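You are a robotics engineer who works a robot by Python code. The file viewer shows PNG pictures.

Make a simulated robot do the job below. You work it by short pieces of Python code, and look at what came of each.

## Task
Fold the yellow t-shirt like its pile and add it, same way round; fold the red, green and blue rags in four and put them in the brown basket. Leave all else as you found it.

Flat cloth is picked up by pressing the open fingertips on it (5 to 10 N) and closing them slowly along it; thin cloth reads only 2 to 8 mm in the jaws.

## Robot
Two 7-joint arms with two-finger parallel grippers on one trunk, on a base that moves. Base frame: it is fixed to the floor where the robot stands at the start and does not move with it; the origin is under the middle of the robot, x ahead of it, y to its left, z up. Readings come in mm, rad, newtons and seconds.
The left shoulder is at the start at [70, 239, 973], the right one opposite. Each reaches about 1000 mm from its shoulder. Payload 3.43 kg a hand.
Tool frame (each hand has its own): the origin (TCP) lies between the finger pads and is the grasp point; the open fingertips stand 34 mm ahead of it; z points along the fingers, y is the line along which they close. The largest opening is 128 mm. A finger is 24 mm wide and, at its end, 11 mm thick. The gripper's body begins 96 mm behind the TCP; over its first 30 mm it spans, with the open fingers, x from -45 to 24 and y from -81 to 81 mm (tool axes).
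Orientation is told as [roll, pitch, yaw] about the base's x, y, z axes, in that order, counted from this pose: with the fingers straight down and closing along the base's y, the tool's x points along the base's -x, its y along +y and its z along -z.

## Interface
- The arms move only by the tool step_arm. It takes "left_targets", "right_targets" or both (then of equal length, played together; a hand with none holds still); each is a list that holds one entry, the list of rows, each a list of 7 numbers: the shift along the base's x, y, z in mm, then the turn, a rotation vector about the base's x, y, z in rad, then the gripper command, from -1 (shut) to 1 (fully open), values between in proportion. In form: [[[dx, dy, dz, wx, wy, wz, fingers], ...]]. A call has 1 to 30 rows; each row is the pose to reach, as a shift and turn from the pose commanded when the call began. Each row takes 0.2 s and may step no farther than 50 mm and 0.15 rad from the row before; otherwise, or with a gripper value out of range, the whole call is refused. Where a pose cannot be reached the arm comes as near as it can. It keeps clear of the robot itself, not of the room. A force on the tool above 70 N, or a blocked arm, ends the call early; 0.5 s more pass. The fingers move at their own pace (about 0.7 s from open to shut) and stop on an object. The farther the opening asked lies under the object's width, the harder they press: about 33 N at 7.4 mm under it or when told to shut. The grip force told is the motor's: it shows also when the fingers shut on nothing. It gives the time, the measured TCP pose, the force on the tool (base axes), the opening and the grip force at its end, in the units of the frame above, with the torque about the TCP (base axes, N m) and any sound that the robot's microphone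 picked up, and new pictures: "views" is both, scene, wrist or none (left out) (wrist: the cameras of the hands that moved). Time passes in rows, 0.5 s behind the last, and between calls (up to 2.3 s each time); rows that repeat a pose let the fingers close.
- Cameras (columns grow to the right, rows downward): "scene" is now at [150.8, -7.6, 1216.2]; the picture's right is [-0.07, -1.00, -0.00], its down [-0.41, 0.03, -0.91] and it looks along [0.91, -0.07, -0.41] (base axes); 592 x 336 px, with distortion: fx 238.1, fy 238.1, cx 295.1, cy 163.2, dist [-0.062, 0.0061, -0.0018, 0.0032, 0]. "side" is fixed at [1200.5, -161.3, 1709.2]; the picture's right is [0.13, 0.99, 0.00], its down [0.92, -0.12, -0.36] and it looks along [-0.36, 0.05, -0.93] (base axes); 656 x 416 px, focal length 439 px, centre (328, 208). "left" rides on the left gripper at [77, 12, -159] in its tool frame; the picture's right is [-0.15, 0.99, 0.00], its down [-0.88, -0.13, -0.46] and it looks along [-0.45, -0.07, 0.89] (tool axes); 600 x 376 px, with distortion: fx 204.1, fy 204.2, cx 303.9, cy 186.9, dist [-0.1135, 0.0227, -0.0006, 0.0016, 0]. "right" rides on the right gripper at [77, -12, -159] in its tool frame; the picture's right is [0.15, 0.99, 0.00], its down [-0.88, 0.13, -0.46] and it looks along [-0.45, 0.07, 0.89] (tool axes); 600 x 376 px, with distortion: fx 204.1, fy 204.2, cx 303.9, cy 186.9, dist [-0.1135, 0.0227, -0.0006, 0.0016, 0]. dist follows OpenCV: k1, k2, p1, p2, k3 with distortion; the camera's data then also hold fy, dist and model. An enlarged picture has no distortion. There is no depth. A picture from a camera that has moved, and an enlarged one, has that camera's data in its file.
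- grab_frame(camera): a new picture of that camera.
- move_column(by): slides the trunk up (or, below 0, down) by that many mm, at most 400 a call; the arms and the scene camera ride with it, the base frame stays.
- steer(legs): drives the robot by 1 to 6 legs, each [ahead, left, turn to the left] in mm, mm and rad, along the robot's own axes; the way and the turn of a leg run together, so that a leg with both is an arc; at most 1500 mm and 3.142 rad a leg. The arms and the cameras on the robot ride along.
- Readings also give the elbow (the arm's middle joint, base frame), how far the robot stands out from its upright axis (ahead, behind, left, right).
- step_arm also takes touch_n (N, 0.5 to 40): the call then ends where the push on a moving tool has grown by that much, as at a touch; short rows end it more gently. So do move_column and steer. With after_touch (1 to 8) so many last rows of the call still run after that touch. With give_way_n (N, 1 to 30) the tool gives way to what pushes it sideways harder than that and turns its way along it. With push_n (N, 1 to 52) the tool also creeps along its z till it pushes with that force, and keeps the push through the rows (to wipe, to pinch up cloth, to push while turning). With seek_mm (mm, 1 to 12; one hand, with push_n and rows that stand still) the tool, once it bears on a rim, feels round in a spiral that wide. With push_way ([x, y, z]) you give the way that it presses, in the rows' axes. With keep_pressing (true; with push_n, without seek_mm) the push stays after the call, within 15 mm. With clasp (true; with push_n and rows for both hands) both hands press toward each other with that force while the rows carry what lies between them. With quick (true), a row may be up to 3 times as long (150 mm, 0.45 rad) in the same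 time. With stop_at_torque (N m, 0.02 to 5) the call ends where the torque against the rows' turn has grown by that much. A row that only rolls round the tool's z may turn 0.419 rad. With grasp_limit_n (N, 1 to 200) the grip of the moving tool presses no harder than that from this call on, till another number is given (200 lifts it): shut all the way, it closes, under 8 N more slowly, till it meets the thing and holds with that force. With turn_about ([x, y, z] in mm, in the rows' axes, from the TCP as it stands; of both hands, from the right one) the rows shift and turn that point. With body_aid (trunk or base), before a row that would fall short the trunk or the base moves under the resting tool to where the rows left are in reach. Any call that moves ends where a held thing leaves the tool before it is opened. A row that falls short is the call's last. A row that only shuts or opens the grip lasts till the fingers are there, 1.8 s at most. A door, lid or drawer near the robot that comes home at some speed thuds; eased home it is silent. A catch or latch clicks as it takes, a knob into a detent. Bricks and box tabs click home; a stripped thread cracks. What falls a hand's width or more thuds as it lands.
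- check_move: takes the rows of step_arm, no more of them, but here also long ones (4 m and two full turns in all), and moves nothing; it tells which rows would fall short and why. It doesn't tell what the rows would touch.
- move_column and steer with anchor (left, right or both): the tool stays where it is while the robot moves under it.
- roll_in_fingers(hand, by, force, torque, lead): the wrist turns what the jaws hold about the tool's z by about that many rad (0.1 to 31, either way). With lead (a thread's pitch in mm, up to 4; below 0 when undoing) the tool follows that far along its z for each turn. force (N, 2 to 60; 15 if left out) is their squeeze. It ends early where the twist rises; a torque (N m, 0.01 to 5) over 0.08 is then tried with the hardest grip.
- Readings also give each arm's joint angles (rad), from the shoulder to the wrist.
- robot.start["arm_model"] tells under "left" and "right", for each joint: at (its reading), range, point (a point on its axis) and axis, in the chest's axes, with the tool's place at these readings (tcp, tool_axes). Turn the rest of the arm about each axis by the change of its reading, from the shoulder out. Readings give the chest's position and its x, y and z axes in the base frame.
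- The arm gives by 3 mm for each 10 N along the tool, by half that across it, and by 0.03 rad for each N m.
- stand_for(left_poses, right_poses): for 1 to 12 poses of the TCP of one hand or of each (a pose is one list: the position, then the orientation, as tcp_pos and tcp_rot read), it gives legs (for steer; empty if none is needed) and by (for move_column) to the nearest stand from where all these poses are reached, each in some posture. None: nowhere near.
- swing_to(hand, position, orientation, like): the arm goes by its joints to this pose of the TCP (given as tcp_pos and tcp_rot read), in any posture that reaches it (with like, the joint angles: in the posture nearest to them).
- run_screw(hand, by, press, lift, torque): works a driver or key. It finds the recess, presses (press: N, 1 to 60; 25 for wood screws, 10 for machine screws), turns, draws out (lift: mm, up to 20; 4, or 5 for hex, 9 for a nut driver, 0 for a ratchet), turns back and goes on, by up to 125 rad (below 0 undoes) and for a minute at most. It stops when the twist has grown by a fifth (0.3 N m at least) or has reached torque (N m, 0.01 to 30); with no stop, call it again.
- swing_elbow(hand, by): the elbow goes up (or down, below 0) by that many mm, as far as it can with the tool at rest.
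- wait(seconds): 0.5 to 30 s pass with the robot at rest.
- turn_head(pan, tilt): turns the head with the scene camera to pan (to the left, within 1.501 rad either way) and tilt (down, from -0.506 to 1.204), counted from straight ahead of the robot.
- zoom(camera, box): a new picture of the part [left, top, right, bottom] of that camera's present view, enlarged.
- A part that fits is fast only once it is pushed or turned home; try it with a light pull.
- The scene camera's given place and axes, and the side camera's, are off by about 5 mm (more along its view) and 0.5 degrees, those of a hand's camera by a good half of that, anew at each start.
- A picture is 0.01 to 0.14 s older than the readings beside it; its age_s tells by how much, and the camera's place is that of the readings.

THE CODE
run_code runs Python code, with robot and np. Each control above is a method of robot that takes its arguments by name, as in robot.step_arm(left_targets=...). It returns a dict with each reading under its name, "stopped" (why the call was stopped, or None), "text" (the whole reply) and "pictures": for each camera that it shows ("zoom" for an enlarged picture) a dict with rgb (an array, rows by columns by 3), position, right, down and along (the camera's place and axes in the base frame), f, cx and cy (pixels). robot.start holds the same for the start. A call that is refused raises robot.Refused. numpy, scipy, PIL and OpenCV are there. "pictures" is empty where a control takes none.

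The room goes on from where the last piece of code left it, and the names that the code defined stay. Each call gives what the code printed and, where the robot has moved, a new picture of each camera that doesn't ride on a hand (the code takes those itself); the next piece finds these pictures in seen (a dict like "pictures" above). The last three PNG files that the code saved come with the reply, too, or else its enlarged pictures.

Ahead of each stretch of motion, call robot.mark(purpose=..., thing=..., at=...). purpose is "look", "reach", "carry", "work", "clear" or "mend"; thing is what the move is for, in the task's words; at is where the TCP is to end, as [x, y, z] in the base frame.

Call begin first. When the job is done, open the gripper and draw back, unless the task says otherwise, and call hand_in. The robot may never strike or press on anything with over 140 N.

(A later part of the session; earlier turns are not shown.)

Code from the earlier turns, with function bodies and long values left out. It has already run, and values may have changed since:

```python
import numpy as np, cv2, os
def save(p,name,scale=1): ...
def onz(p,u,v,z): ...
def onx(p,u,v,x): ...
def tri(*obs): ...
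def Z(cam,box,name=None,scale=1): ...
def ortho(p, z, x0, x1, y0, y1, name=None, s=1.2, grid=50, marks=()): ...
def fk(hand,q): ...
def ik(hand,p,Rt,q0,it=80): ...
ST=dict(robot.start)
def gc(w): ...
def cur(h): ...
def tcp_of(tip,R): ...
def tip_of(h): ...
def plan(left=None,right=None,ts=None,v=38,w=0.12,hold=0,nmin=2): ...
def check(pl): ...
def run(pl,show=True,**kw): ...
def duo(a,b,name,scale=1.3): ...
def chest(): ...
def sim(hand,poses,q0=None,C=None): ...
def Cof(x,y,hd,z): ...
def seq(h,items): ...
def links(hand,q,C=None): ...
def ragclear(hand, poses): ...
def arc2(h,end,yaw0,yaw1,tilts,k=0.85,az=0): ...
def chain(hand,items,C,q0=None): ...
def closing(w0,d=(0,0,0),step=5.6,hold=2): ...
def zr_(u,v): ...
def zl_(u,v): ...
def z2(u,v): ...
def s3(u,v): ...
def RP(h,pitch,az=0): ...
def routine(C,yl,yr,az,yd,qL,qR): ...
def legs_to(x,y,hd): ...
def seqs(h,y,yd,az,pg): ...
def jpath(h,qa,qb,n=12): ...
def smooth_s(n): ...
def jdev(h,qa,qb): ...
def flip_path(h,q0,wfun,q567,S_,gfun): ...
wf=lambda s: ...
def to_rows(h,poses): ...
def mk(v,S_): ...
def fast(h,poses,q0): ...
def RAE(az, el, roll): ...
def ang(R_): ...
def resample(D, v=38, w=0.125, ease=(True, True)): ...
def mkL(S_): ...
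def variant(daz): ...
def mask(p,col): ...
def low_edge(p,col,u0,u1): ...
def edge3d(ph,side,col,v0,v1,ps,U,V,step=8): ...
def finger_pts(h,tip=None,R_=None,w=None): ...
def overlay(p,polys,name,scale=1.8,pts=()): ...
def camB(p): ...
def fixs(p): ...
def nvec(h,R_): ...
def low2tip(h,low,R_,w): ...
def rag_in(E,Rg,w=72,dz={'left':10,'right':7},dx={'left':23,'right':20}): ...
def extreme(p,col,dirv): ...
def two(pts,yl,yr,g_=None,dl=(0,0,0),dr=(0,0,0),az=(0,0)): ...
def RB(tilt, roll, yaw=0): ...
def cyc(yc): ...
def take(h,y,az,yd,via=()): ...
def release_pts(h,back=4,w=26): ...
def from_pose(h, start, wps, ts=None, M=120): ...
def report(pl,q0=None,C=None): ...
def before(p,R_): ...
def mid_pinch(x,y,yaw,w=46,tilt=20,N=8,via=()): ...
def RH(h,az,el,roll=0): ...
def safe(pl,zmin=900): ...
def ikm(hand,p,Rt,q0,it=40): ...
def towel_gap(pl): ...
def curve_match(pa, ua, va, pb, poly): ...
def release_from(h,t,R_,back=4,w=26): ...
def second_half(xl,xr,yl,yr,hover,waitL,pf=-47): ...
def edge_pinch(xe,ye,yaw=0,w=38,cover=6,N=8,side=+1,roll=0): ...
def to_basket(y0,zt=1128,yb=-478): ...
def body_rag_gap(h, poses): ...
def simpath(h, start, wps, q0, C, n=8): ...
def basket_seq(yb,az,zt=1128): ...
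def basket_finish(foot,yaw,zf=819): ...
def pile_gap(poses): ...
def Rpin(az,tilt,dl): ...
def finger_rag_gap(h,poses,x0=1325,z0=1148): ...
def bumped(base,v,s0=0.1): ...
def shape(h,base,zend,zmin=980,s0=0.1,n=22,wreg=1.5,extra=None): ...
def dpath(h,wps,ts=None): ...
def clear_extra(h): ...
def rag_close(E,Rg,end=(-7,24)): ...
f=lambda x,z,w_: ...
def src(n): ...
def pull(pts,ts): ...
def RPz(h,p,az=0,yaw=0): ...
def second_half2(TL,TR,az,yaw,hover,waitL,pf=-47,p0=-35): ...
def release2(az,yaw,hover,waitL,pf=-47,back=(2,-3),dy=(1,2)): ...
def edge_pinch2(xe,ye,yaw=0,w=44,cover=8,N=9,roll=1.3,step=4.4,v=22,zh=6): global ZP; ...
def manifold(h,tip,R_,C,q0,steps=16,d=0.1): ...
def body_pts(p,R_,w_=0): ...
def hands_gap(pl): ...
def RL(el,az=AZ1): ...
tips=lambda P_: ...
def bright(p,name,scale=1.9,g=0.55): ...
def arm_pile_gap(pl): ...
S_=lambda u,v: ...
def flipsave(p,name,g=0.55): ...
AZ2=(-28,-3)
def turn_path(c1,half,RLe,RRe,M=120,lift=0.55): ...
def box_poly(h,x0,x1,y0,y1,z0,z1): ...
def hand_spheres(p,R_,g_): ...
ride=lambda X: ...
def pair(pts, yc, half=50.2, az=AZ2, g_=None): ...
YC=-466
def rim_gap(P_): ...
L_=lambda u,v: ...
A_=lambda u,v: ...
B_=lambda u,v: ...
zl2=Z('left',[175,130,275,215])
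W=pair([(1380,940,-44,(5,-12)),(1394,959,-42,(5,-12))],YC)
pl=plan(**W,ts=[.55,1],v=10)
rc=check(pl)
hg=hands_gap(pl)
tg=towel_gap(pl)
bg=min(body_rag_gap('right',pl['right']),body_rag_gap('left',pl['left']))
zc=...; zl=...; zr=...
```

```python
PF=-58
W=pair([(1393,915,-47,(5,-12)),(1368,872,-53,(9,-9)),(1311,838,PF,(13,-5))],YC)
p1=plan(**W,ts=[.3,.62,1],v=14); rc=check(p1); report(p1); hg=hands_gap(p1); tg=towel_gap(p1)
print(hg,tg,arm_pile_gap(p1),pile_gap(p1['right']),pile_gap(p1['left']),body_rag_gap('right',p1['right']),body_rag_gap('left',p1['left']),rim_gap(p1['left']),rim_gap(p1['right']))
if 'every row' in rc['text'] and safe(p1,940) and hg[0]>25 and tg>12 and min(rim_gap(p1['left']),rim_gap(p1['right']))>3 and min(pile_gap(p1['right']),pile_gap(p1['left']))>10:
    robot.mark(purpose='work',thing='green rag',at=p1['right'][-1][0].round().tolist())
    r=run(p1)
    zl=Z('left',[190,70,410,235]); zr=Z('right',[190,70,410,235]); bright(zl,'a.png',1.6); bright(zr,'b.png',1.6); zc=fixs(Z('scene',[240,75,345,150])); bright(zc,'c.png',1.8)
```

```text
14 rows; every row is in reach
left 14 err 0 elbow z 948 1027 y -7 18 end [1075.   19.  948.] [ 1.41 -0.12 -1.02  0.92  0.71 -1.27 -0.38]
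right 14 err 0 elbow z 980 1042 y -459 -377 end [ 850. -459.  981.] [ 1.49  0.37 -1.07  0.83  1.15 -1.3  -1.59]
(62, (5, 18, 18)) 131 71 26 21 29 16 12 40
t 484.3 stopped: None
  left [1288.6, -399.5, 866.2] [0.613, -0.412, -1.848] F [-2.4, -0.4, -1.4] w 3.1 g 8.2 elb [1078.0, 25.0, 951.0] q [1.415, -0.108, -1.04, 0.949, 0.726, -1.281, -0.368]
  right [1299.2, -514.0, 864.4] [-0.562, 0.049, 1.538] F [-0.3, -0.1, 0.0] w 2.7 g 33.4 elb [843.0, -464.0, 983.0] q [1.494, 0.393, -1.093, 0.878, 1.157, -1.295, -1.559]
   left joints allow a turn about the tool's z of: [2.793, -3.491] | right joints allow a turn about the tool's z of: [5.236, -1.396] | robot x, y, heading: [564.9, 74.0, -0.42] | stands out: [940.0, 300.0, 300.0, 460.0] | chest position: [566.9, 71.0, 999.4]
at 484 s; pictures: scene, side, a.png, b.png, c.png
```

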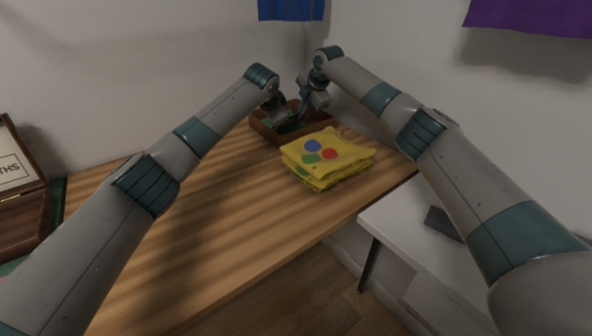

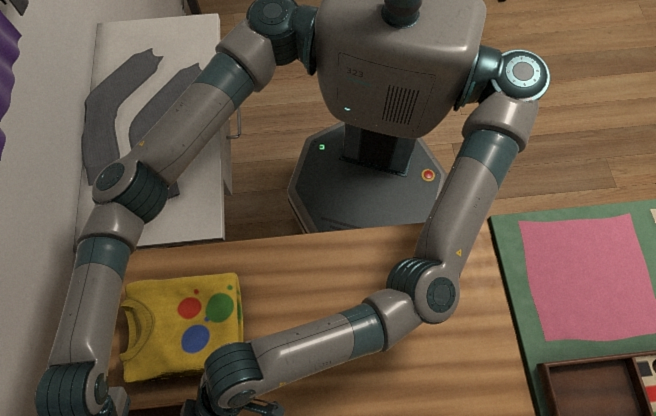

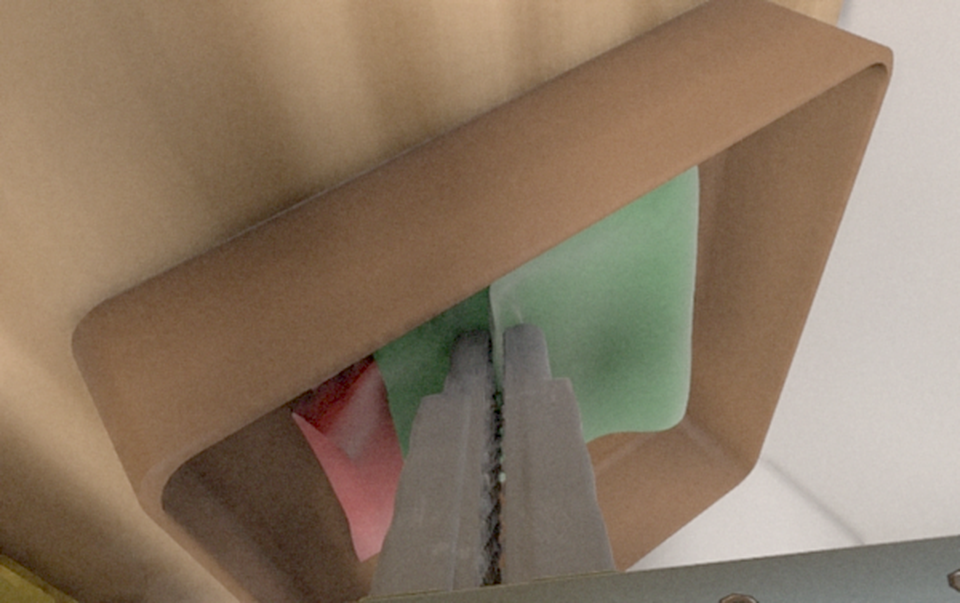

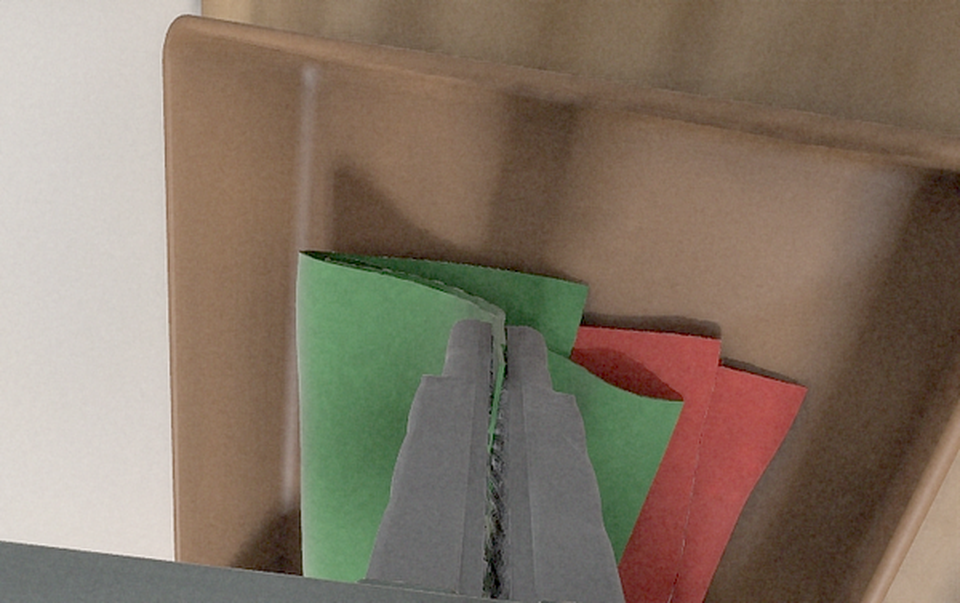

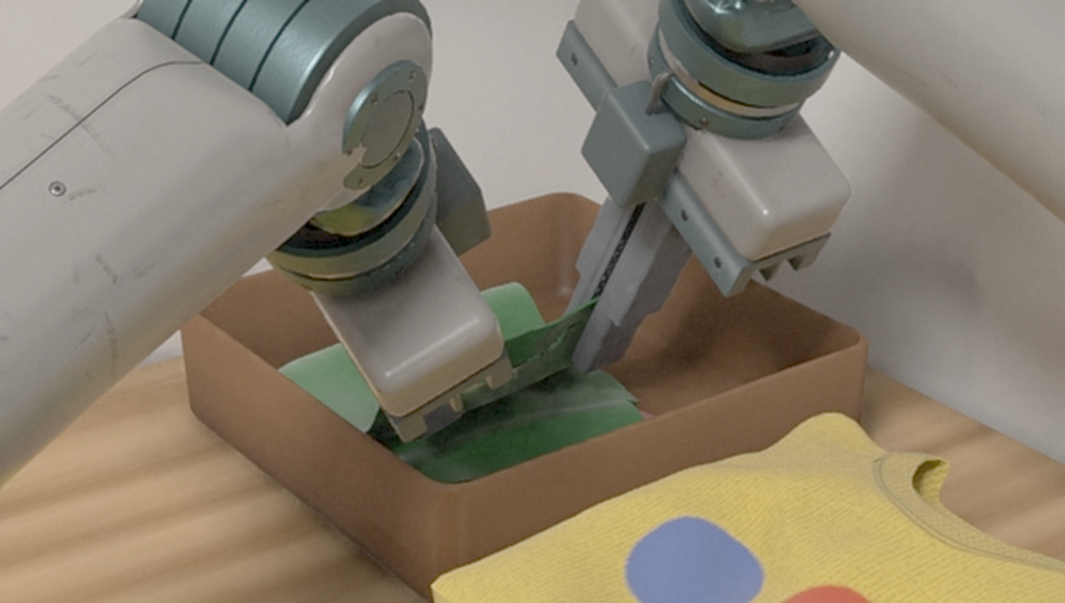

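```python
def release_basket(pf,az=AZ2,w=24,out=(30,40),up=(1290,925)):
    P_={}
    for h,a_,o_ in (('left',az[0],out[0]),('right',az[1],out[1])):
        R_=RP(h,pf,a_); n_=nvec(h,R_); a=tip_of(h)+[-2,0,-2]; e=a+n_*(w/2-1)
        rel=[(a+n_*3,R_,8),(a+n_*9,R_,20),(e+[-5,0,0],R_,w),(e+[-0.55*o_,0,2],R_,w+2),(e+[-o_,0,10],RP(h,pf-3,a_),w+2),(e+[-o_-6,0,32],RP(h,pf-4,a_),w+2),(e+[-o_-8,0,60],RP(h,pf-4,a_),w+2),(e+[-o_-8,0,78],RP(h,pf-4,a_),w+2)]
        P_[h]=seq(h,rel)
    return P_
p2=release_basket(PF); rc=check(p2); report(p2); hg=hands_gap(p2)
gaps=(hg[0],towel_gap(p2),pile_gap(p2['right']),pile_gap(p2['left']),rim_gap(p2['left']),rim_gap(p2['right'])); print(gaps)
if 'every row' in rc['text'] and safe(p2,935) and min(gaps)>3:
    robot.mark(purpose='clear',thing='green rag',at=p2['right'][-1][0].round().tolist())
    r=run(p2)
    zl=Z('left',[190,70,410,235]); zr=Z('right',[190,70,410,235]); bright(zl,'a.png',1.6); bright(zr,'b.png',1.6); zc=fixs(Z('scene',[245,90,335,150])); bright(zc,'c.png',1.8)
```

```text
8 rows; every row is in reach
left 8 err 0 elbow z 950 1001 y 9 21 end [1072.   10. 1002.] [ 1.53 -0.15 -0.97  0.92  0.82 -1.41 -0.37]
right 8 err 0 elbow z 980 1030 y -479 -453 end [ 837. -472. 1031.] [ 1.61  0.41 -1.09  0.89  1.22 -1.49 -1.56]
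(61, 107, 23, 13, 11, 24)
t 486.5 stopped: None
  left [1259.8, -400.2, 948.3] [0.546, -0.429, -1.82] F [-2.1, -0.9, -1.9] w 26.9 g 0.0 elb [1073.0, 13.0, 1000.0] q [1.527, -0.14, -0.963, 0.946, 0.805, -1.426, -0.363]
  right [1260.3, -514.4, 948.0] [-0.487, 0.04, 1.546] F [-0.7, -0.5, -0.6] w 26.9 g 0.1 elb [834.0, -473.0, 1031.0] q [1.607, 0.419, -1.065, 0.915, 1.204, -1.51, -1.553]
   left joints allow a turn about the tool's z of: [2.793, -3.665] | right joints allow a turn about the tool's z of: [4.712, -1.396] | robot x, y, heading: [564.9, 74.0, -0.42] | stands out: [920.0, 300.0, 310.0, 470.0] | chest position: [566.8, 70.9, 999.3]
at 486 s; pictures: scene, side, a.png, b.png, c.png
```

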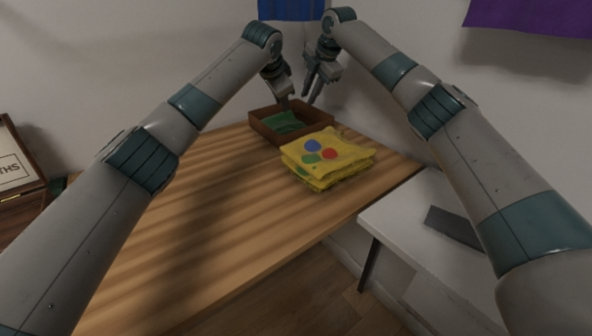

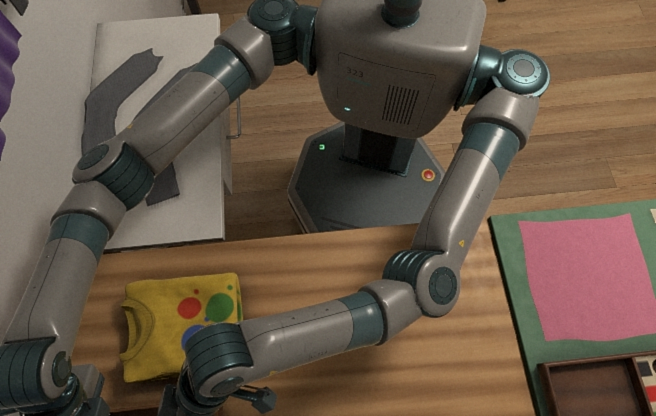

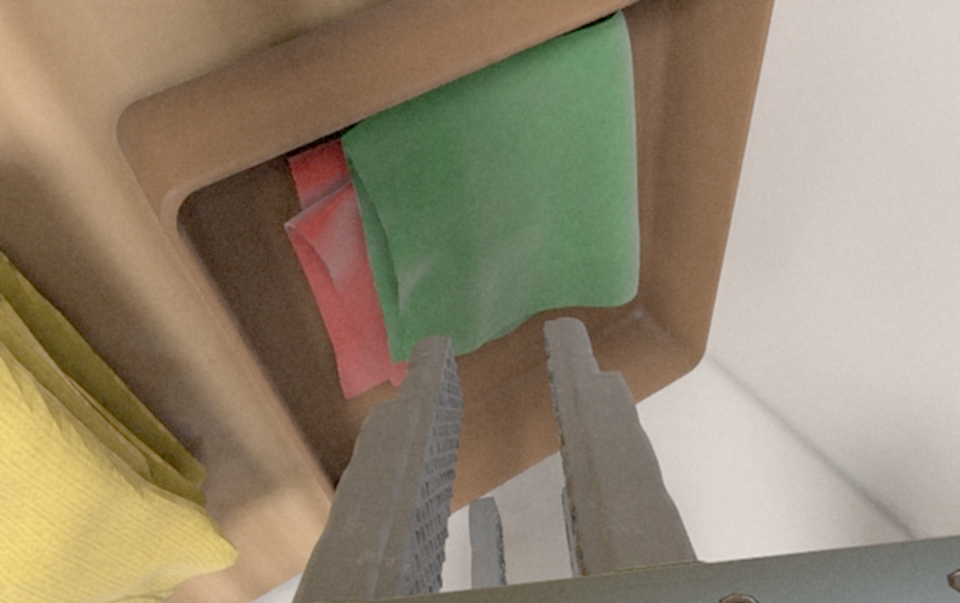

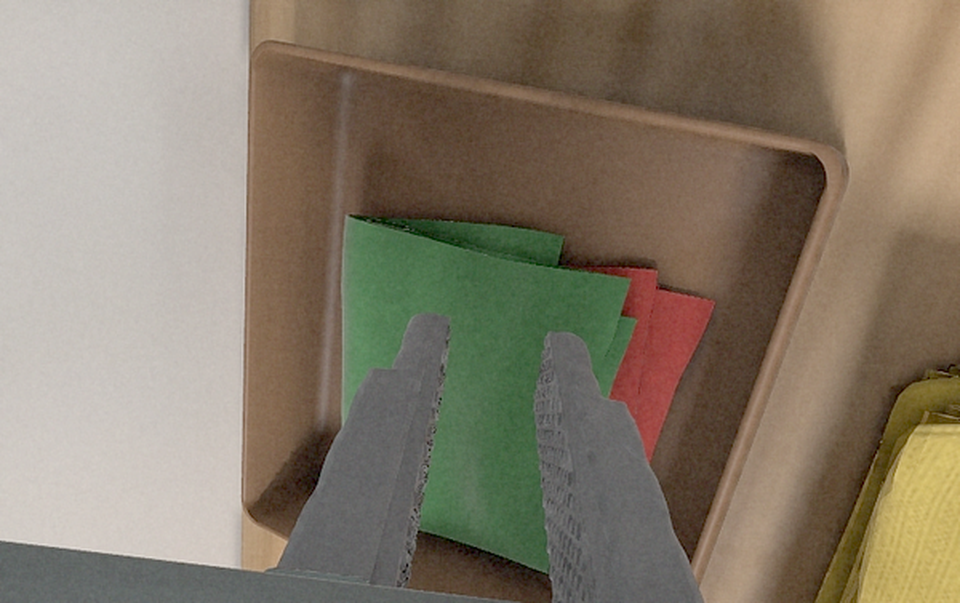

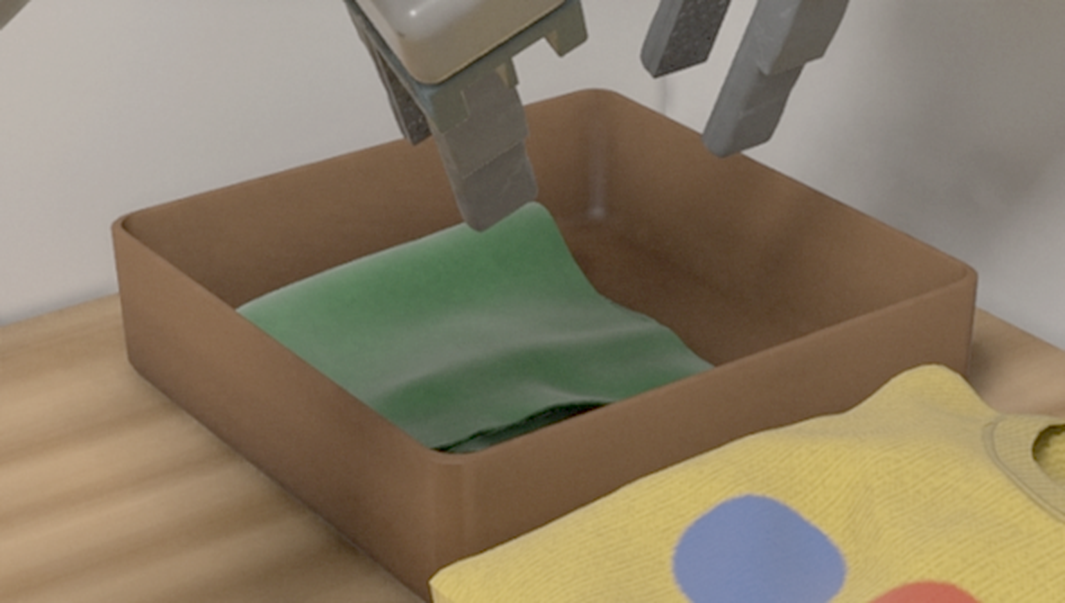

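```python
print('far right top',tri(A_(346,215),L_(634,298)),tri(A_(346,215),B_(535,202)))
print('top corner',tri(A_(629,278),B_(714,367)),onz(zr,629/1.6,278/1.6,818))
ortho(zr,822,1220,1430,-580,-370,'a.png',s=3.2,grid=25); ortho(zl,826,1220,1430,-580,-370,'b.png',s=3.2,grid=25)
save(robot.grab_frame(camera='scene')['pictures']['scene'],'c.png',1.8)
```

```text
far right top (array([1396.63516213, -534.19070227,  837.54843753]), [0.6, 0.6]) (array([1396.34123436, -535.16594474,  834.69795989]), [2.9, 2.9])
top corner (array([1273.22848809, -529.91284973,  811.01593131]), [1.6, 1.6]) [1269.97749963 -532.28269812  818.        ]
at 486 s; pictures: a.png, b.png, c.png
```

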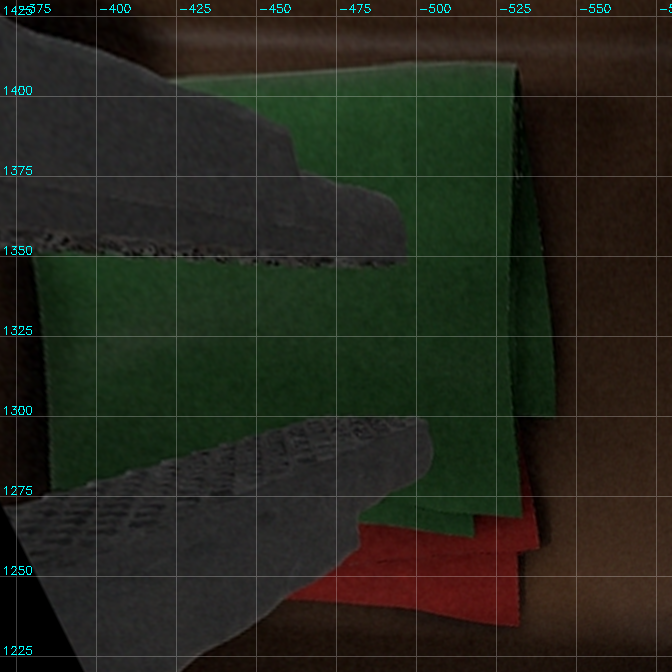

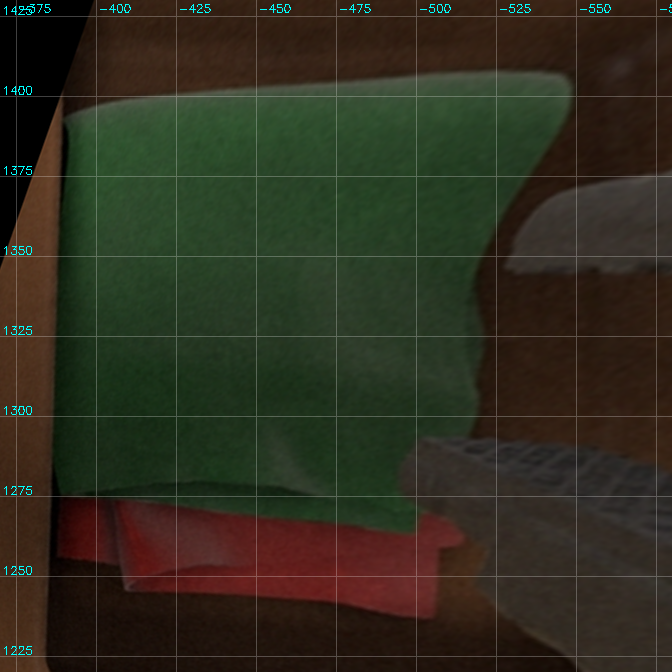

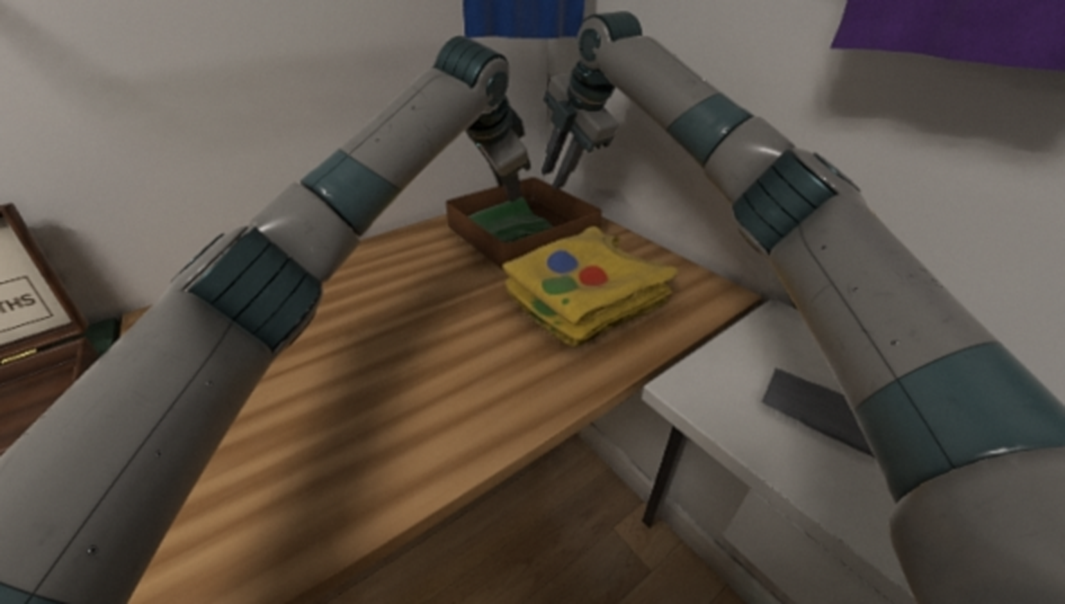

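```python
zc=fixs(Z('scene',[245,0,340,45])); bright(zc,'a.png',1.8)
U_,V_=np.nonzero(mask(zc,'blue'))[::-1]; 
for d in ((-0.7,1),(0.7,1)): uv=extreme(zc,'blue',d); print(uv,onx(zc,*uv,1328).round())
AZB=(-18,-10); Rg={'left':RP('left',35,AZB[0]),'right':RP('right',35,AZB[1])}
preB={'left':np.array([1256,-385,1142.]),'right':np.array([1256,-558,1142.])}
def wall_gap(P_): return round(min(a[1]-r_+655 for Q in P_ for a,r_ in hand_spheres(*Q)))
def extraB(h):
    return lambda P_: np.array([max(0,25-pile_gap([a]))/10+max(0,25-finger_rag_gap(h,[a]))/10+max(0,18-wall_gap([a]))/5 for a in P_[::2]])
D={}
for h,a_ in zip(('left','right'),AZB):
    t=tip_of(h); base=dpath(h,[((1258,(t[1]+preB[h][1])/2,1030),RP(h,-18,(a_+AZ2[h=='right'])/2),50),(preB[h],Rg[h],76)],ts=[0.45,1]); D[h]=base
pl=resample(D,v=32,w=0.135); rc=check(pl); report(pl); print(hands_gap(pl),towel_gap(pl),arm_pile_gap(pl),wall_gap(pl['right']))
print([tuple(int(b) for b in a[3].round()) for a in sim('right',pl['right'])][::2]); print([tuple(int(b) for b in a[3].round()) for a in sim('left',pl['left'])][::2]); D0=D
```

```text
(91.0, 160.0) [1328. -384. 1158.]
(473.0, 160.0) [1328. -614. 1145.]
15 rows; every row is in reach
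left 15 err 0 elbow z 999 1039 y 11 31 end [1085.   31. 1039.] [ 1.68 -0.07 -1.74  1.31 -0.44 -1.52 -0.  ]
right 15 err 0 elbow z 788 1024 y -559 -460 end [ 771. -460.  789.] [ 0.94  0.41 -0.29  1.49  0.03 -0.14 -0.89]
(63, (0, 18, 18)) 30 -4 26
[(828, -481, 1024), (783, -521, 1000), (741, -547, 974), (712, -559, 944), (701, -557, 909), (711, -538, 861), (744, -493, 809), (771, -460, 789)]
[(1074, 12, 999), (1079, 20, 1003), (1082, 24, 1012), (1083, 26, 1021), (1084, 29, 1027), (1085, 31, 1032), (1085, 32, 1037), (1085, 31, 1039)]
at 486 s; pictures: scene, side, a.png
```

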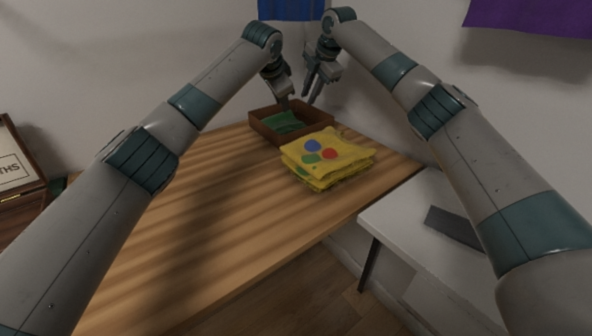

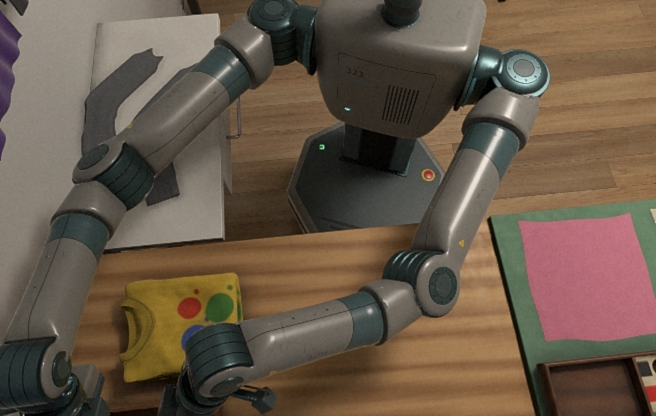

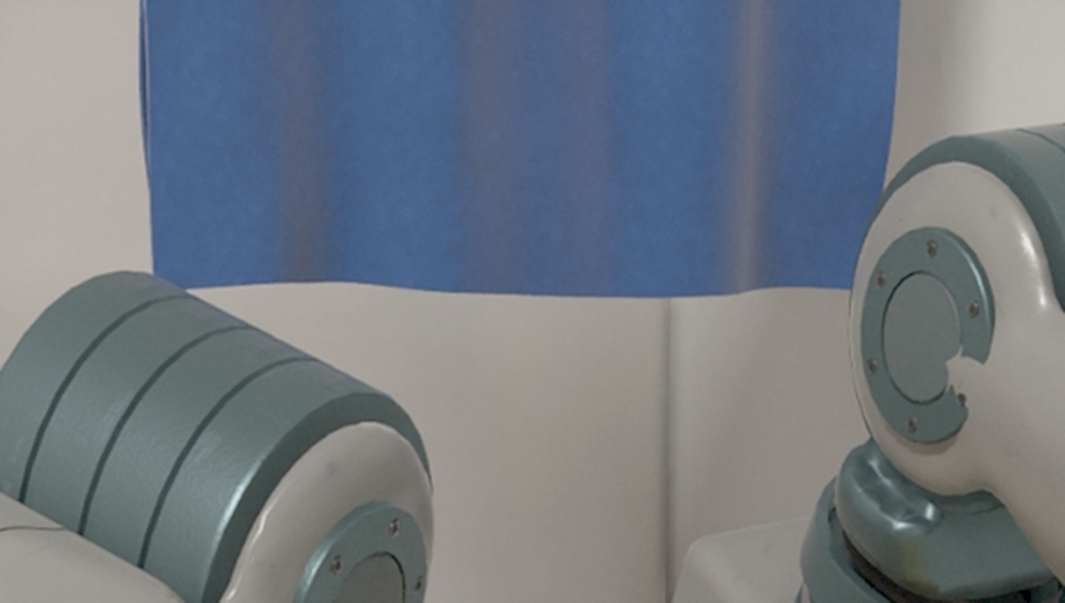

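```python
C=chest()
for az in (-10,-20):
    R_=RP('right',35,az); q_=ik('right',C[1].T@(tcp_of(preB['right'],R_)-C[0]),C[1].T@R_,[1.6,0.8,-1.6,1.5,-0.9,-0.7,0.8])[0]
    print(az); [print(a) for a in manifold('right',preB['right'],R_,C,q_,steps=14)[::3]]
dr=shape('right',D0['right'],1020,zmin=975,s0=0.0,extra=extraB('right'))
pl=resample({'left':D0['left'],'right':dr},v=32,w=0.135); rc=check(pl); report(pl); print(hands_gap(pl),towel_gap(pl),arm_pile_gap(pl),wall_gap(pl['right']),pile_gap(pl['right']),finger_rag_gap('right',pl['right']))
print([tuple(int(b) for b in a[3].round()) for a in sim('right',pl['right'])][::2]); print([tuple(int(b) for b in (a[0]+34*a[1][:,2]).round()) for a in pl['right']][::2])
```

```text
-10
(array([ 1.04,  0.59, -0.61,  1.49, -0.93, -0.27,  0.31]), array([ 737., -512.,  835.]))
(array([ 1.1 ,  0.66, -0.76,  1.49, -1.02, -0.36,  0.5 ]), array([ 726., -530.,  861.]))
(array([ 1.2 ,  0.72, -0.96,  1.49, -1.05, -0.46,  0.66]), array([ 716., -546.,  893.]))
(array([ 1.32,  0.77, -1.17,  1.49, -1.05, -0.57,  0.79]), array([ 709., -558.,  929.]))
(array([ 1.45,  0.8 , -1.39,  1.49, -1.03, -0.68,  0.89]), array([ 705., -564.,  965.]))
(array([ 1.63,  0.8 , -1.7 ,  1.49, -0.98, -0.81,  1.02]), array([ 705., -566., 1014.]))
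(array([ 1.77,  0.78, -1.92,  1.49, -0.93, -0.91,  1.11]), array([ 709., -561., 1051.]))
(array([ 1.89,  0.73, -2.14,  1.49, -0.87, -1.01,  1.21]), array([ 717., -550., 1088.]))
-20
(array([ 1.03,  0.52, -0.6 ,  1.55, -0.72, -0.51,  0.04]), array([ 757., -494.,  826.]))
(array([ 1.11,  0.61, -0.78,  1.55, -0.77, -0.6 ,  0.22]), array([ 744., -517.,  857.]))
(array([ 1.21,  0.67, -0.98,  1.55, -0.79, -0.69,  0.38]), array([ 734., -536.,  893.]))
(array([ 1.33,  0.72, -1.19,  1.55, -0.78, -0.79,  0.52]), array([ 727., -549.,  931.]))
(array([ 1.47,  0.75, -1.41,  1.55, -0.76, -0.88,  0.64]), array([ 723., -556.,  970.]))
(array([ 1.65,  0.75, -1.71,  1.55, -0.72, -0.99,  0.8 ]), array([ 723., -557., 1021.]))
(array([ 1.79,  0.73, -1.93,  1.55, -0.67, -1.07,  0.91]), array([ 727., -550., 1060.]))
(array([ 1.91,  0.68, -2.15,  1.55, -0.61, -1.15,  1.03]), array([ 734., -538., 1099.]))
right cost 1.27 bump [ 0.13  0.21 -0.72  0.08  0.29  0.42  0.17  0.15  0.09]
26 rows; right hand would fall short: row 11, 12, 13, 14, 15, 16, 17, 18, 19, 20, 21, 22, 23, 24, 25, 26 (row 11: the arm would meet the other arm; short by 3.0 mm and 0.087 rad; another posture of the arm reaches the last pose; with body_aid the robot looks for a place from which the rows are in reach)
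left 26 err 0 elbow z 999 1039 y 11 31 end [1085.   31. 1039.] [ 1.68 -0.07 -1.74  1.31 -0.44 -1.51 -0.  ]
right 26 err 0 elbow z 1016 1104 y -565 -396 end [ 706. -565. 1017.] [ 1.64  0.8  -1.71  1.49 -0.98 -0.82  1.02]
(-76, (18, 10, 16)) 25 49 26 92 44
[(846, -461, 1041), (881, -396, 1105), (856, -436, 1091), (838, -462, 1077), (834, -468, 1071), (841, -462, 1066), (855, -448, 1059), (868, -433, 1049), (868, -435, 1036), (836, -474, 1027), (787, -517, 1025), (740, -547, 1023), (710, -563, 1018)]
[(1277, -515, 927), (1284, -509, 970), (1288, -506, 1008), (1290, -505, 1029), (1291, -506, 1044), (1291, -508, 1058), (1291, -511, 1071), (1288, -516, 1085), (1283, -523, 1101), (1275, -534, 1116), (1268, -543, 1127), (1262, -550, 1135), (1257, -557, 1141)]
at 486 s; pictures: scene, side
```

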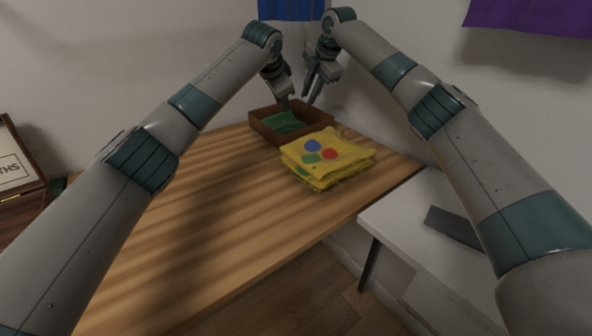

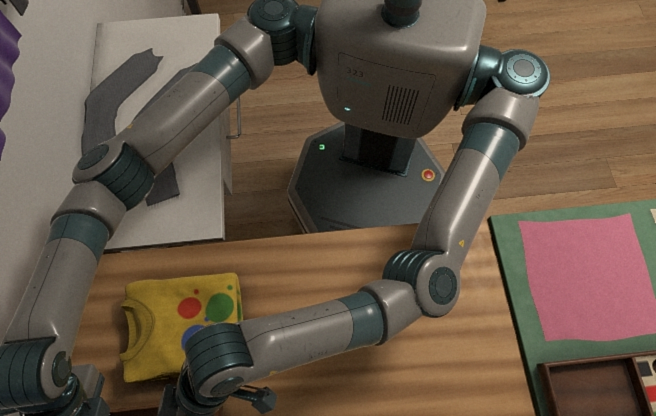

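```python
AZB=(-26,-24); Rg={'left':RP('left',35,AZB[0]),'right':RP('right',35,AZB[1])}
preB={'left':np.array([1256,-374,1142.]),'right':np.array([1256,-548,1142.])}
tl=tip_of('left'); tr=tip_of('right')
dl=dpath('left',[((1250,-372,1030),RP('left',-18,-32),50),(preB['left'],Rg['left'],76)],ts=[0.45,1])
base=dpath('right',[((1262,-535,1030),RP('right',-18,-22),50),(preB['right'],Rg['right'],76)],ts=[0.45,1])
print('plain',sim('right',base[::6]+[base[-1]])[-1])
idx=np.linspace(0,199,22).round().astype(int)[1:]
LS=[hand_spheres(*dl[i]) for i in idx]; LS=[(np.array([a for a,_ in s]),np.array([r_ for _,r_ in s])) for s in LS]
def ex2(P_):
    e=[]
    for k in range(1,len(P_),2):
        s=hand_spheres(*P_[k]); A=np.array([a for a,_ in s]); r_=np.array([b for _,b in s])
        g_=(np.linalg.norm(A[:,None]-LS[k][0][None],axis=2)-r_[:,None]-LS[k][1][None]).min()
        e.append(max(0,30-g_)/6+max(0,18-(A[:,1]-r_+655).min())/5+max(0,25-pile_gap([P_[k]]))/10+max(0,25-finger_rag_gap('right',[P_[k]]))/10)
    return np.array(e)
dr=shape('right',base,1000,zmin=970,s0=0.0,extra=ex2)
pl=resample({'left':dl,'right':dr},v=32,w=0.135); rc=check(pl); report(pl); print(hands_gap(pl),towel_gap(pl),arm_pile_gap(pl),wall_gap(pl['right']),pile_gap(pl['right']),finger_rag_gap('right',pl['right']))
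print([tuple(int(b) for b in a[3].round()) for a in sim('right',pl['right'])][::2]); print([tuple(int(b) for b in (a[0]+34*a[1][:,2]).round()) for a in pl['right']][::2])
```

```text
plain (array([ 1.0009838 ,  0.44273727, -0.5333873 ,  1.58304123, -0.68339146,
       -0.5841603 , -0.10688498]), np.float64(0.032880552260490366), np.float64(0.00017950321721490716), array([ 776.44185455, -469.76486231,  809.90642681]))
right cost 1.81 bump [ 0.47  0.15 -0.73 -0.01  0.33 -0.18 -0.32 -0.38  0.32]
24 rows; every row is in reach
left 24 err 0 elbow z 988 1016 y 12 80 end [1112.   78. 1016.] [ 1.61  0.05 -1.62  1.46 -0.52 -1.36 -0.11]
right 24 err 0 elbow z 978 1148 y -550 -377 end [ 736. -550.  978.] [ 1.5   0.72 -1.45  1.58 -0.67 -1.    0.58]
(27, (19, 18, 16)) 33 55 18 100 62
[(839, -469, 1034), (848, -455, 1062), (863, -426, 1098), (880, -379, 1140), (860, -407, 1143), (823, -460, 1126), (790, -499, 1104), (764, -525, 1078), (746, -541, 1050), (738, -549, 1019), (736, -550, 992), (736, -550, 980)]
[(1274, -519, 923), (1260, -535, 949), (1244, -554, 980), (1227, -575, 1017), (1210, -596, 1058), (1200, -608, 1088), (1198, -612, 1106), (1199, -612, 1120), (1203, -607, 1131), (1212, -597, 1138), (1229, -578, 1143), (1251, -553, 1142)]
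at 486 s; pictures: scene, side
```

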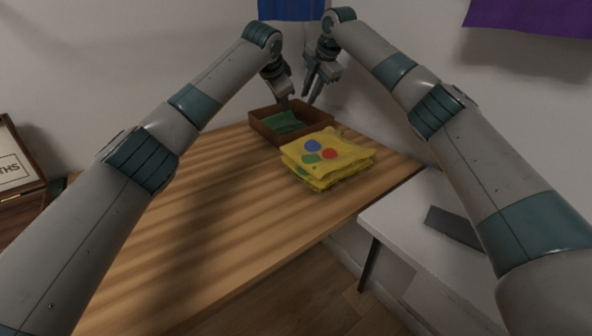

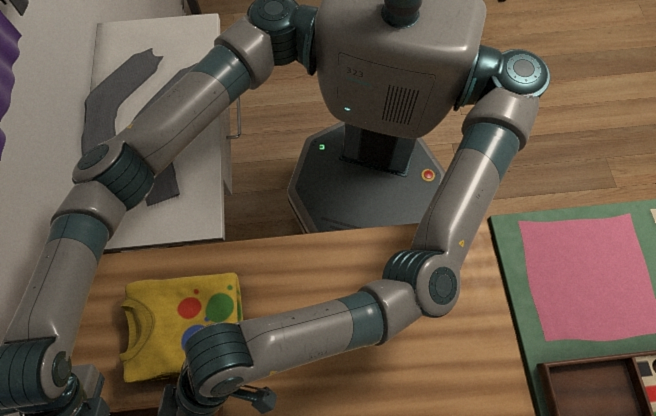

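```python
C=chest(); c_,Rc_=C; q0=np.array(ST['right_joint angles'])
for az in (-15,-24):
    R_=RP('right',35,az); q1=ik('right',Rc_.T@(tcp_of(preB['right'],R_)-c_),Rc_.T@R_,[1.65,0.75,-1.71,1.55,-0.72,-0.99,0.8])[0]; print(az,q1.round(2))
    for s in np.linspace(0,1,9):
        x,Rr_,P_,A_=fk('right',q0+(q1-q0)*s); p=Rc_@x+c_; Rw=Rc_@Rr_; Q=(p,Rw,gc(40))
        print(' ',(p+34*Rw[:,2]).round(),Rw[:,2].round(2),'elb',(Rc_@P_[3]+c_).round(),'wall',wall_gap([Q]),'pile',pile_gap([Q]),'rag',finger_rag_gap('right',[Q]))
for q_,e_ in manifold('right',tip_of('right'),cur('right')[1],C,q0,steps=22)[16::3]:
    o=sim('right',base[::8]+[base[-1]],q_); E_=np.array([a[3] for a in o])
    g_=np.minimum(np.sqrt(np.maximum(0,E_[:,1]+566)**2+np.maximum(0,1175-E_[:,2])**2)-65,E_[:,1]+590).min()
    print(e_,q_,'->',o[-1][3].round(),o[-1][0].round(2),'gap',round(g_))
```

```text
-15 [ 1.65  0.77 -1.72  1.55 -0.82 -0.92  0.87]
  [1273. -514.  921.] [ 0.47 -0.05 -0.88] elb [ 835. -474. 1029.] wall 45 pile 111 rag 214
  [1272. -589.  935.] [ 0.5  -0.35 -0.79] elb [ 822. -486. 1029.] wall 34 pile 98 rag 197
  [1269. -650.  968.] [ 0.52 -0.59 -0.62] elb [ 809. -499. 1028.] wall -9 pile 95 rag 161
  [1265. -689. 1014.] [ 0.54 -0.75 -0.39] elb [ 795. -510. 1027.] wall -45 pile 106 rag 116
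  [1262. -703. 1063.] [ 0.57 -0.81 -0.13] elb [ 780. -521. 1026.] wall -55 pile 122 rag 80
  [1262. -692. 1107.] [ 0.61 -0.78  0.12] elb [ 765. -532. 1025.] wall -44 pile 128 rag 68
  [1262. -658. 1138.] [ 0.67 -0.66  0.33] elb [ 749. -542. 1024.] wall -13 pile 125 rag 65
  [1261. -608. 1151.] [ 0.73 -0.48  0.48] elb [ 733. -552. 1022.] wall 36 pile 115 rag 54
  [1256. -548. 1142.] [ 0.79 -0.26  0.55] elb [ 716. -560. 1020.] wall 54 pile 97 rag 60
-24 [ 1.65  0.72 -1.7   1.58 -0.63 -1.08  0.71]
  [1273. -514.  921.] [ 0.47 -0.05 -0.88] elb [ 835. -474. 1029.] wall 45 pile 111 rag 214
  [1271. -577.  932.] [ 0.49 -0.32 -0.81] elb [ 824. -485. 1029.] wall 41 pile 99 rag 201
  [1269. -629.  959.] [ 0.5  -0.55 -0.66] elb [ 813. -495. 1029.] wall 12 pile 93 rag 171
  [1266. -664.  997.] [ 0.52 -0.72 -0.46] elb [ 802. -505. 1028.] wall -21 pile 99 rag 132
  [1264. -678. 1040.] [ 0.55 -0.8  -0.23] elb [ 789. -515. 1027.] wall -32 pile 114 rag 95
  [1264. -672. 1082.] [ 0.6  -0.8   0.01] elb [ 777. -524. 1027.] wall -22 pile 114 rag 71
  [1264. -645. 1115.] [ 0.65 -0.73  0.22] elb [ 763. -533. 1026.] wall 2 pile 112 rag 69
  [1262. -603. 1136.] [ 0.7  -0.59  0.4 ] elb [ 750. -542. 1024.] wall 43 pile 109 rag 63
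  [1256. -548. 1142.] [ 0.75 -0.41  0.52] elb [ 736. -550. 1023.] wall 88 pile 100 rag 60
[ 829. -477. 1053.] [ 1.68  0.44 -1.28  0.88  1.37 -1.41 -1.54] -> [ 755. -511.  860.] [ 1.13  0.58 -0.81  1.58 -0.73 -0.73  0.17] gap 30
[ 822. -478. 1078.] [ 1.76  0.45 -1.49  0.88  1.54 -1.32 -1.53] -> [ 743. -536.  912.] [ 1.28  0.67 -1.09  1.58 -0.72 -0.85  0.37] gap 24
[ 818. -475. 1102.] [ 1.84  0.45 -1.71  0.88  1.71 -1.23 -1.54] -> [ 737. -548.  962.] [ 1.44  0.71 -1.37  1.58 -0.69 -0.96  0.53] gap -1
[ 815. -468. 1126.] [ 1.92  0.43 -1.92  0.88  1.89 -1.14 -1.56] -> [ 735. -551. 1009.] [ 1.61  0.72 -1.62  1.58 -0.64 -1.06  0.67] gap -27
[ 815. -457. 1149.] [ 1.99  0.4  -2.12  0.88  2.08 -1.06 -1.6 ] -> [ 736. -550. 1020.] [ 1.64  0.72 -1.68  1.58 -0.63 -1.08  0.7 ] gap -28
at 486 s; pictures: none, as the robot has not moved
```

```python
dl=dpath('left',[((1240,-335,1010),RP('left',-28,-32),44),((1240,-335,1105),RP('left',12,-30),64),(preB['left'],Rg['left'],76)],ts=[0.33,0.7,1])
LS=[hand_spheres(*dl[i]) for i in idx]; LS=[(np.array([a for a,_ in s]),np.array([r_ for _,r_ in s])) for s in LS]
def ex2(P_):
    e=[]
    for k in range(1,len(P_),2):
        s=hand_spheres(*P_[k]); A=np.array([a for a,_ in s]); r_=np.array([b for _,b in s])
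        g_=(np.linalg.norm(A[:,None]-LS[k][0][None],axis=2)-r_[:,None]-LS[k][1][None]).min()
        e.append(max(0,40-g_)/6+max(0,40-(A[:,1]-r_+655).min())/5+max(0,25-pile_gap([P_[k]]))/10+max(0,30-finger_rag_gap('right',[P_[k]]))/10)
    return np.array(e)
dr=shape('right',base,995,zmin=965,s0=0.0,extra=ex2)
pl=resample({'left':dl,'right':dr},v=32,w=0.14); rc=check(pl); report(pl); print(hands_gap(pl),towel_gap(pl),arm_pile_gap(pl),wall_gap(pl['right']),pile_gap(pl['right']),pile_gap(pl['left']),finger_rag_gap('right',pl['right']),finger_rag_gap('left',pl['left']),rim_gap(pl['left']),rim_gap(pl['right']))
print([tuple(int(b) for b in a[3].round()) for a in sim('right',pl['right'])][::2]); print([tuple(int(b) for b in (a[0]+34*a[1][:,2]).round()) for a in pl['right']][::2])
```

```text
right cost 1.25 bump [ 0.22  0.26 -0.61  0.05  0.37 -0.06 -0.31 -0.28  0.24]
22 rows; every row is in reach
left 22 err 0 elbow z 978 1014 y 16 114 end [1113.   78. 1013.] [ 1.61  0.05 -1.61  1.46 -0.53 -1.35 -0.12]
right 22 err 0 elbow z 975 1140 y -549 -362 end [ 736. -550.  976.] [ 1.49  0.72 -1.44  1.58 -0.67 -0.99  0.57]
(39, (16, 18, 16)) 37 54 41 100 90 62 62 60 63
[(842, -466, 1038), (861, -434, 1081), (889, -362, 1139), (856, -419, 1132), (820, -468, 1116), (790, -501, 1097), (767, -524, 1073), (751, -539, 1046), (742, -547, 1016), (739, -548, 988), (736, -550, 976)]
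[(1273, -519, 924), (1255, -537, 956), (1232, -559, 999), (1212, -579, 1042), (1202, -588, 1069), (1199, -593, 1088), (1199, -594, 1102), (1202, -592, 1114), (1209, -587, 1125), (1224, -575, 1134), (1250, -553, 1141)]
at 486 s; pictures: scene, side
```

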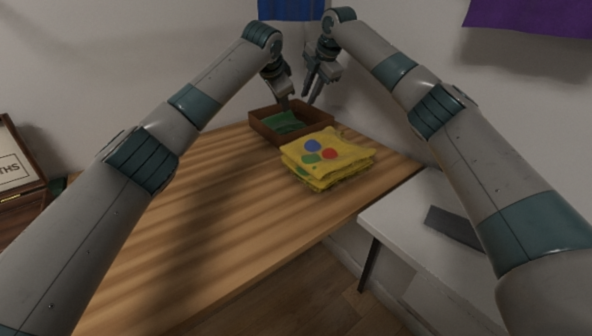

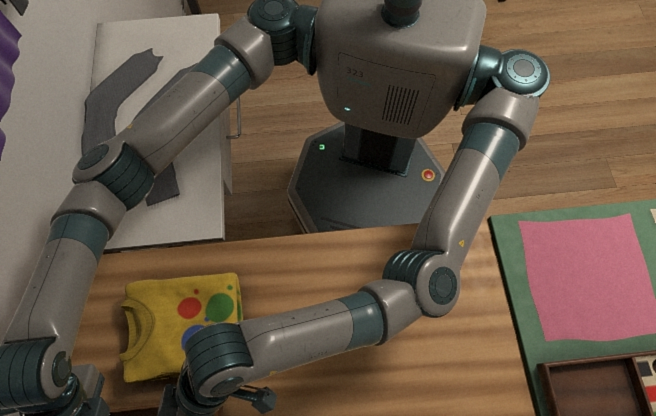

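```python
o=sim('right',pl['right']); print([round(float(a[0][3]),2) for a in o])
if min(a[0][3] for a in o)>0.4 and 'every row' in rc['text']:
    robot.mark(purpose='reach',thing='blue rag',at=pl['right'][-1][0].round().tolist())
    r=run(pl)
    HR=robot.grab_frame(camera='right')['pictures']['right']; HL=robot.grab_frame(camera='left')['pictures']['left']; duo(HL,HR,'a.png')
    zl=Z('left',[250,60,430,240]); zr=Z('right',[190,60,370,240]); duo(zl,zr,'b.png',1.3); zc=fixs(Z('scene',[245,0,340,45])); bright(zc,'c.png',1.8)
```

```text
[0.85, 0.78, 0.64, 0.46, 0.23, 0.38, 0.65, 0.87, 1.05, 1.2, 1.34, 1.46, 1.55, 1.62, 1.68, 1.71, 1.72, 1.71, 1.68, 1.63, 1.6, 1.58]
at 486 s; pictures: none, as the robot has not moved
```

```python
x_,R__,P_,A_=fk('right',q0); SH=Rc_@P_[1]+c_; WR=Rc_@P_[5]+c_; print(SH,np.linalg.norm(WR-SH),np.linalg.norm(cur('right')[0]-WR),q0[3])
dmax=np.linalg.norm(WR-SH)/np.cos(q0[3]/2)*np.cos(0.6/2); LW=np.linalg.norm(cur('right')[0]-WR)
def ex3(P_): return np.r_[ex2(P_),[max(0,np.linalg.norm(p-LW*R_[:,2]-SH)-dmax)/3 for p,R_,_ in P_[:10]]]
dr=shape('right',base,990,zmin=960,s0=0.0,extra=ex3)
pl=resample({'left':dl,'right':dr},v=32,w=0.14); rc=check(pl); report(pl); gaps=(hands_gap(pl)[0],towel_gap(pl),arm_pile_gap(pl),wall_gap(pl['right']),pile_gap(pl['right']),pile_gap(pl['left']),finger_rag_gap('right',pl['right']),rim_gap(pl['right'])); print(gaps)
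o=sim('right',pl['right']); print([round(float(a[0][3]),2) for a in o])
print([tuple(int(b) for b in a[3].round()) for a in o][::2]); print([tuple(int(b) for b in (a[0]+34*a[1][:,2]).round()) for a in pl['right']][::2])
```

```text
[ 528.90505469 -174.0617867   999.42185707] 716.2676570916767 240.66884106174132 0.915
right cost 1.25 bump [ 0.18  0.26 -0.53  0.03  0.36 -0.01 -0.28 -0.28  0.21]
21 rows; every row is in reach
left 21 err 0 elbow z 978 1015 y 18 114 end [1113.   78. 1013.] [ 1.61  0.05 -1.61  1.46 -0.53 -1.35 -0.12]
right 21 err 0 elbow z 965 1124 y -548 -404 end [ 736. -549.  966.] [ 1.46  0.72 -1.38  1.58 -0.68 -0.97  0.54]
(37, 41, 52, 40, 99, 90, 62, 64)
[0.85, 0.76, 0.61, 0.47, 0.53, 0.74, 0.93, 1.1, 1.24, 1.37, 1.48, 1.56, 1.63, 1.68, 1.7, 1.71, 1.69, 1.66, 1.63, 1.6, 1.58]
[(842, -466, 1039), (863, -429, 1088), (866, -409, 1125), (829, -460, 1113), (799, -494, 1096), (773, -519, 1074), (756, -535, 1048), (748, -543, 1019), (745, -545, 989), (741, -547, 969), (736, -549, 966)]
[(1272, -520, 925), (1252, -541, 963), (1227, -567, 1012), (1212, -583, 1048), (1206, -590, 1070), (1204, -593, 1087), (1205, -593, 1101), (1210, -590, 1113), (1219, -581, 1125), (1240, -563, 1137), (1256, -548, 1142)]
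at 486 s; pictures: scene, side
```

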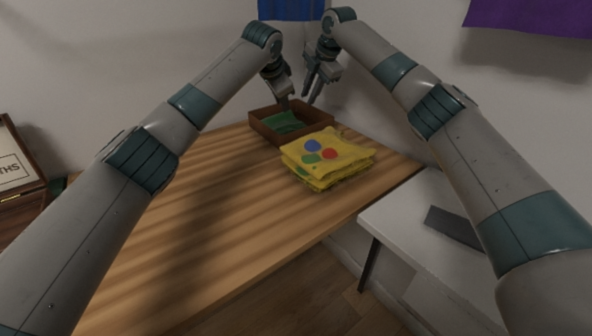

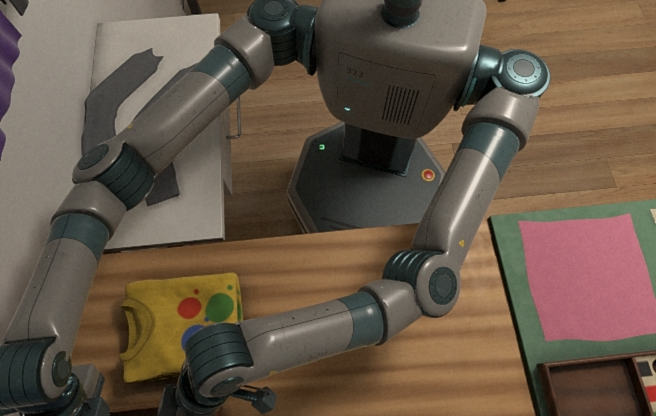

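```python
robot.mark(purpose='reach',thing='blue rag',at=pl['right'][-1][0].round().tolist())
r=run(pl)
HR=robot.grab_frame(camera='right')['pictures']['right']; HL=robot.grab_frame(camera='left')['pictures']['left']; duo(HL,HR,'a.png')
zl=Z('left',[240,70,440,240]); zr=Z('right',[170,60,370,230]); duo(zl,zr,'b.png',1.3); zc=fixs(Z('scene',[245,0,340,45])); bright(zc,'c.png',1.8)
```

```text
t 491.7 stopped: None
  left [1230.5, -359.3, 1125.2] [2.131, 0.251, -1.951] F [-5.6, 0.0, -1.1] w 75.1 g 0.1 elb [1112.0, 80.0, 1020.0] q [1.632, 0.054, -1.623, 1.478, -0.503, -1.372, -0.119]
  right [1230.4, -534.8, 1123.7] [-2.133, -0.236, 1.213] F [-4.3, -0.8, 0.5] w 74.8 g 0.1 elb [734.1, -549.0, 970.0] q [1.482, 0.723, -1.403, 1.6, -0.654, -0.988, 0.529]
   left joints allow a turn about the tool's z of: [3.665, -3.84] | right joints allow a turn about the tool's z of: [5.411, -4.189] | robot x, y, heading: [564.9, 74.0, -0.42] | stands out: [910.0, 300.0, 310.0, 580.0] | chest position: [566.2, 71.1, 994.9]
at 492 s; pictures: scene, side, a.png, b.png, c.png
```

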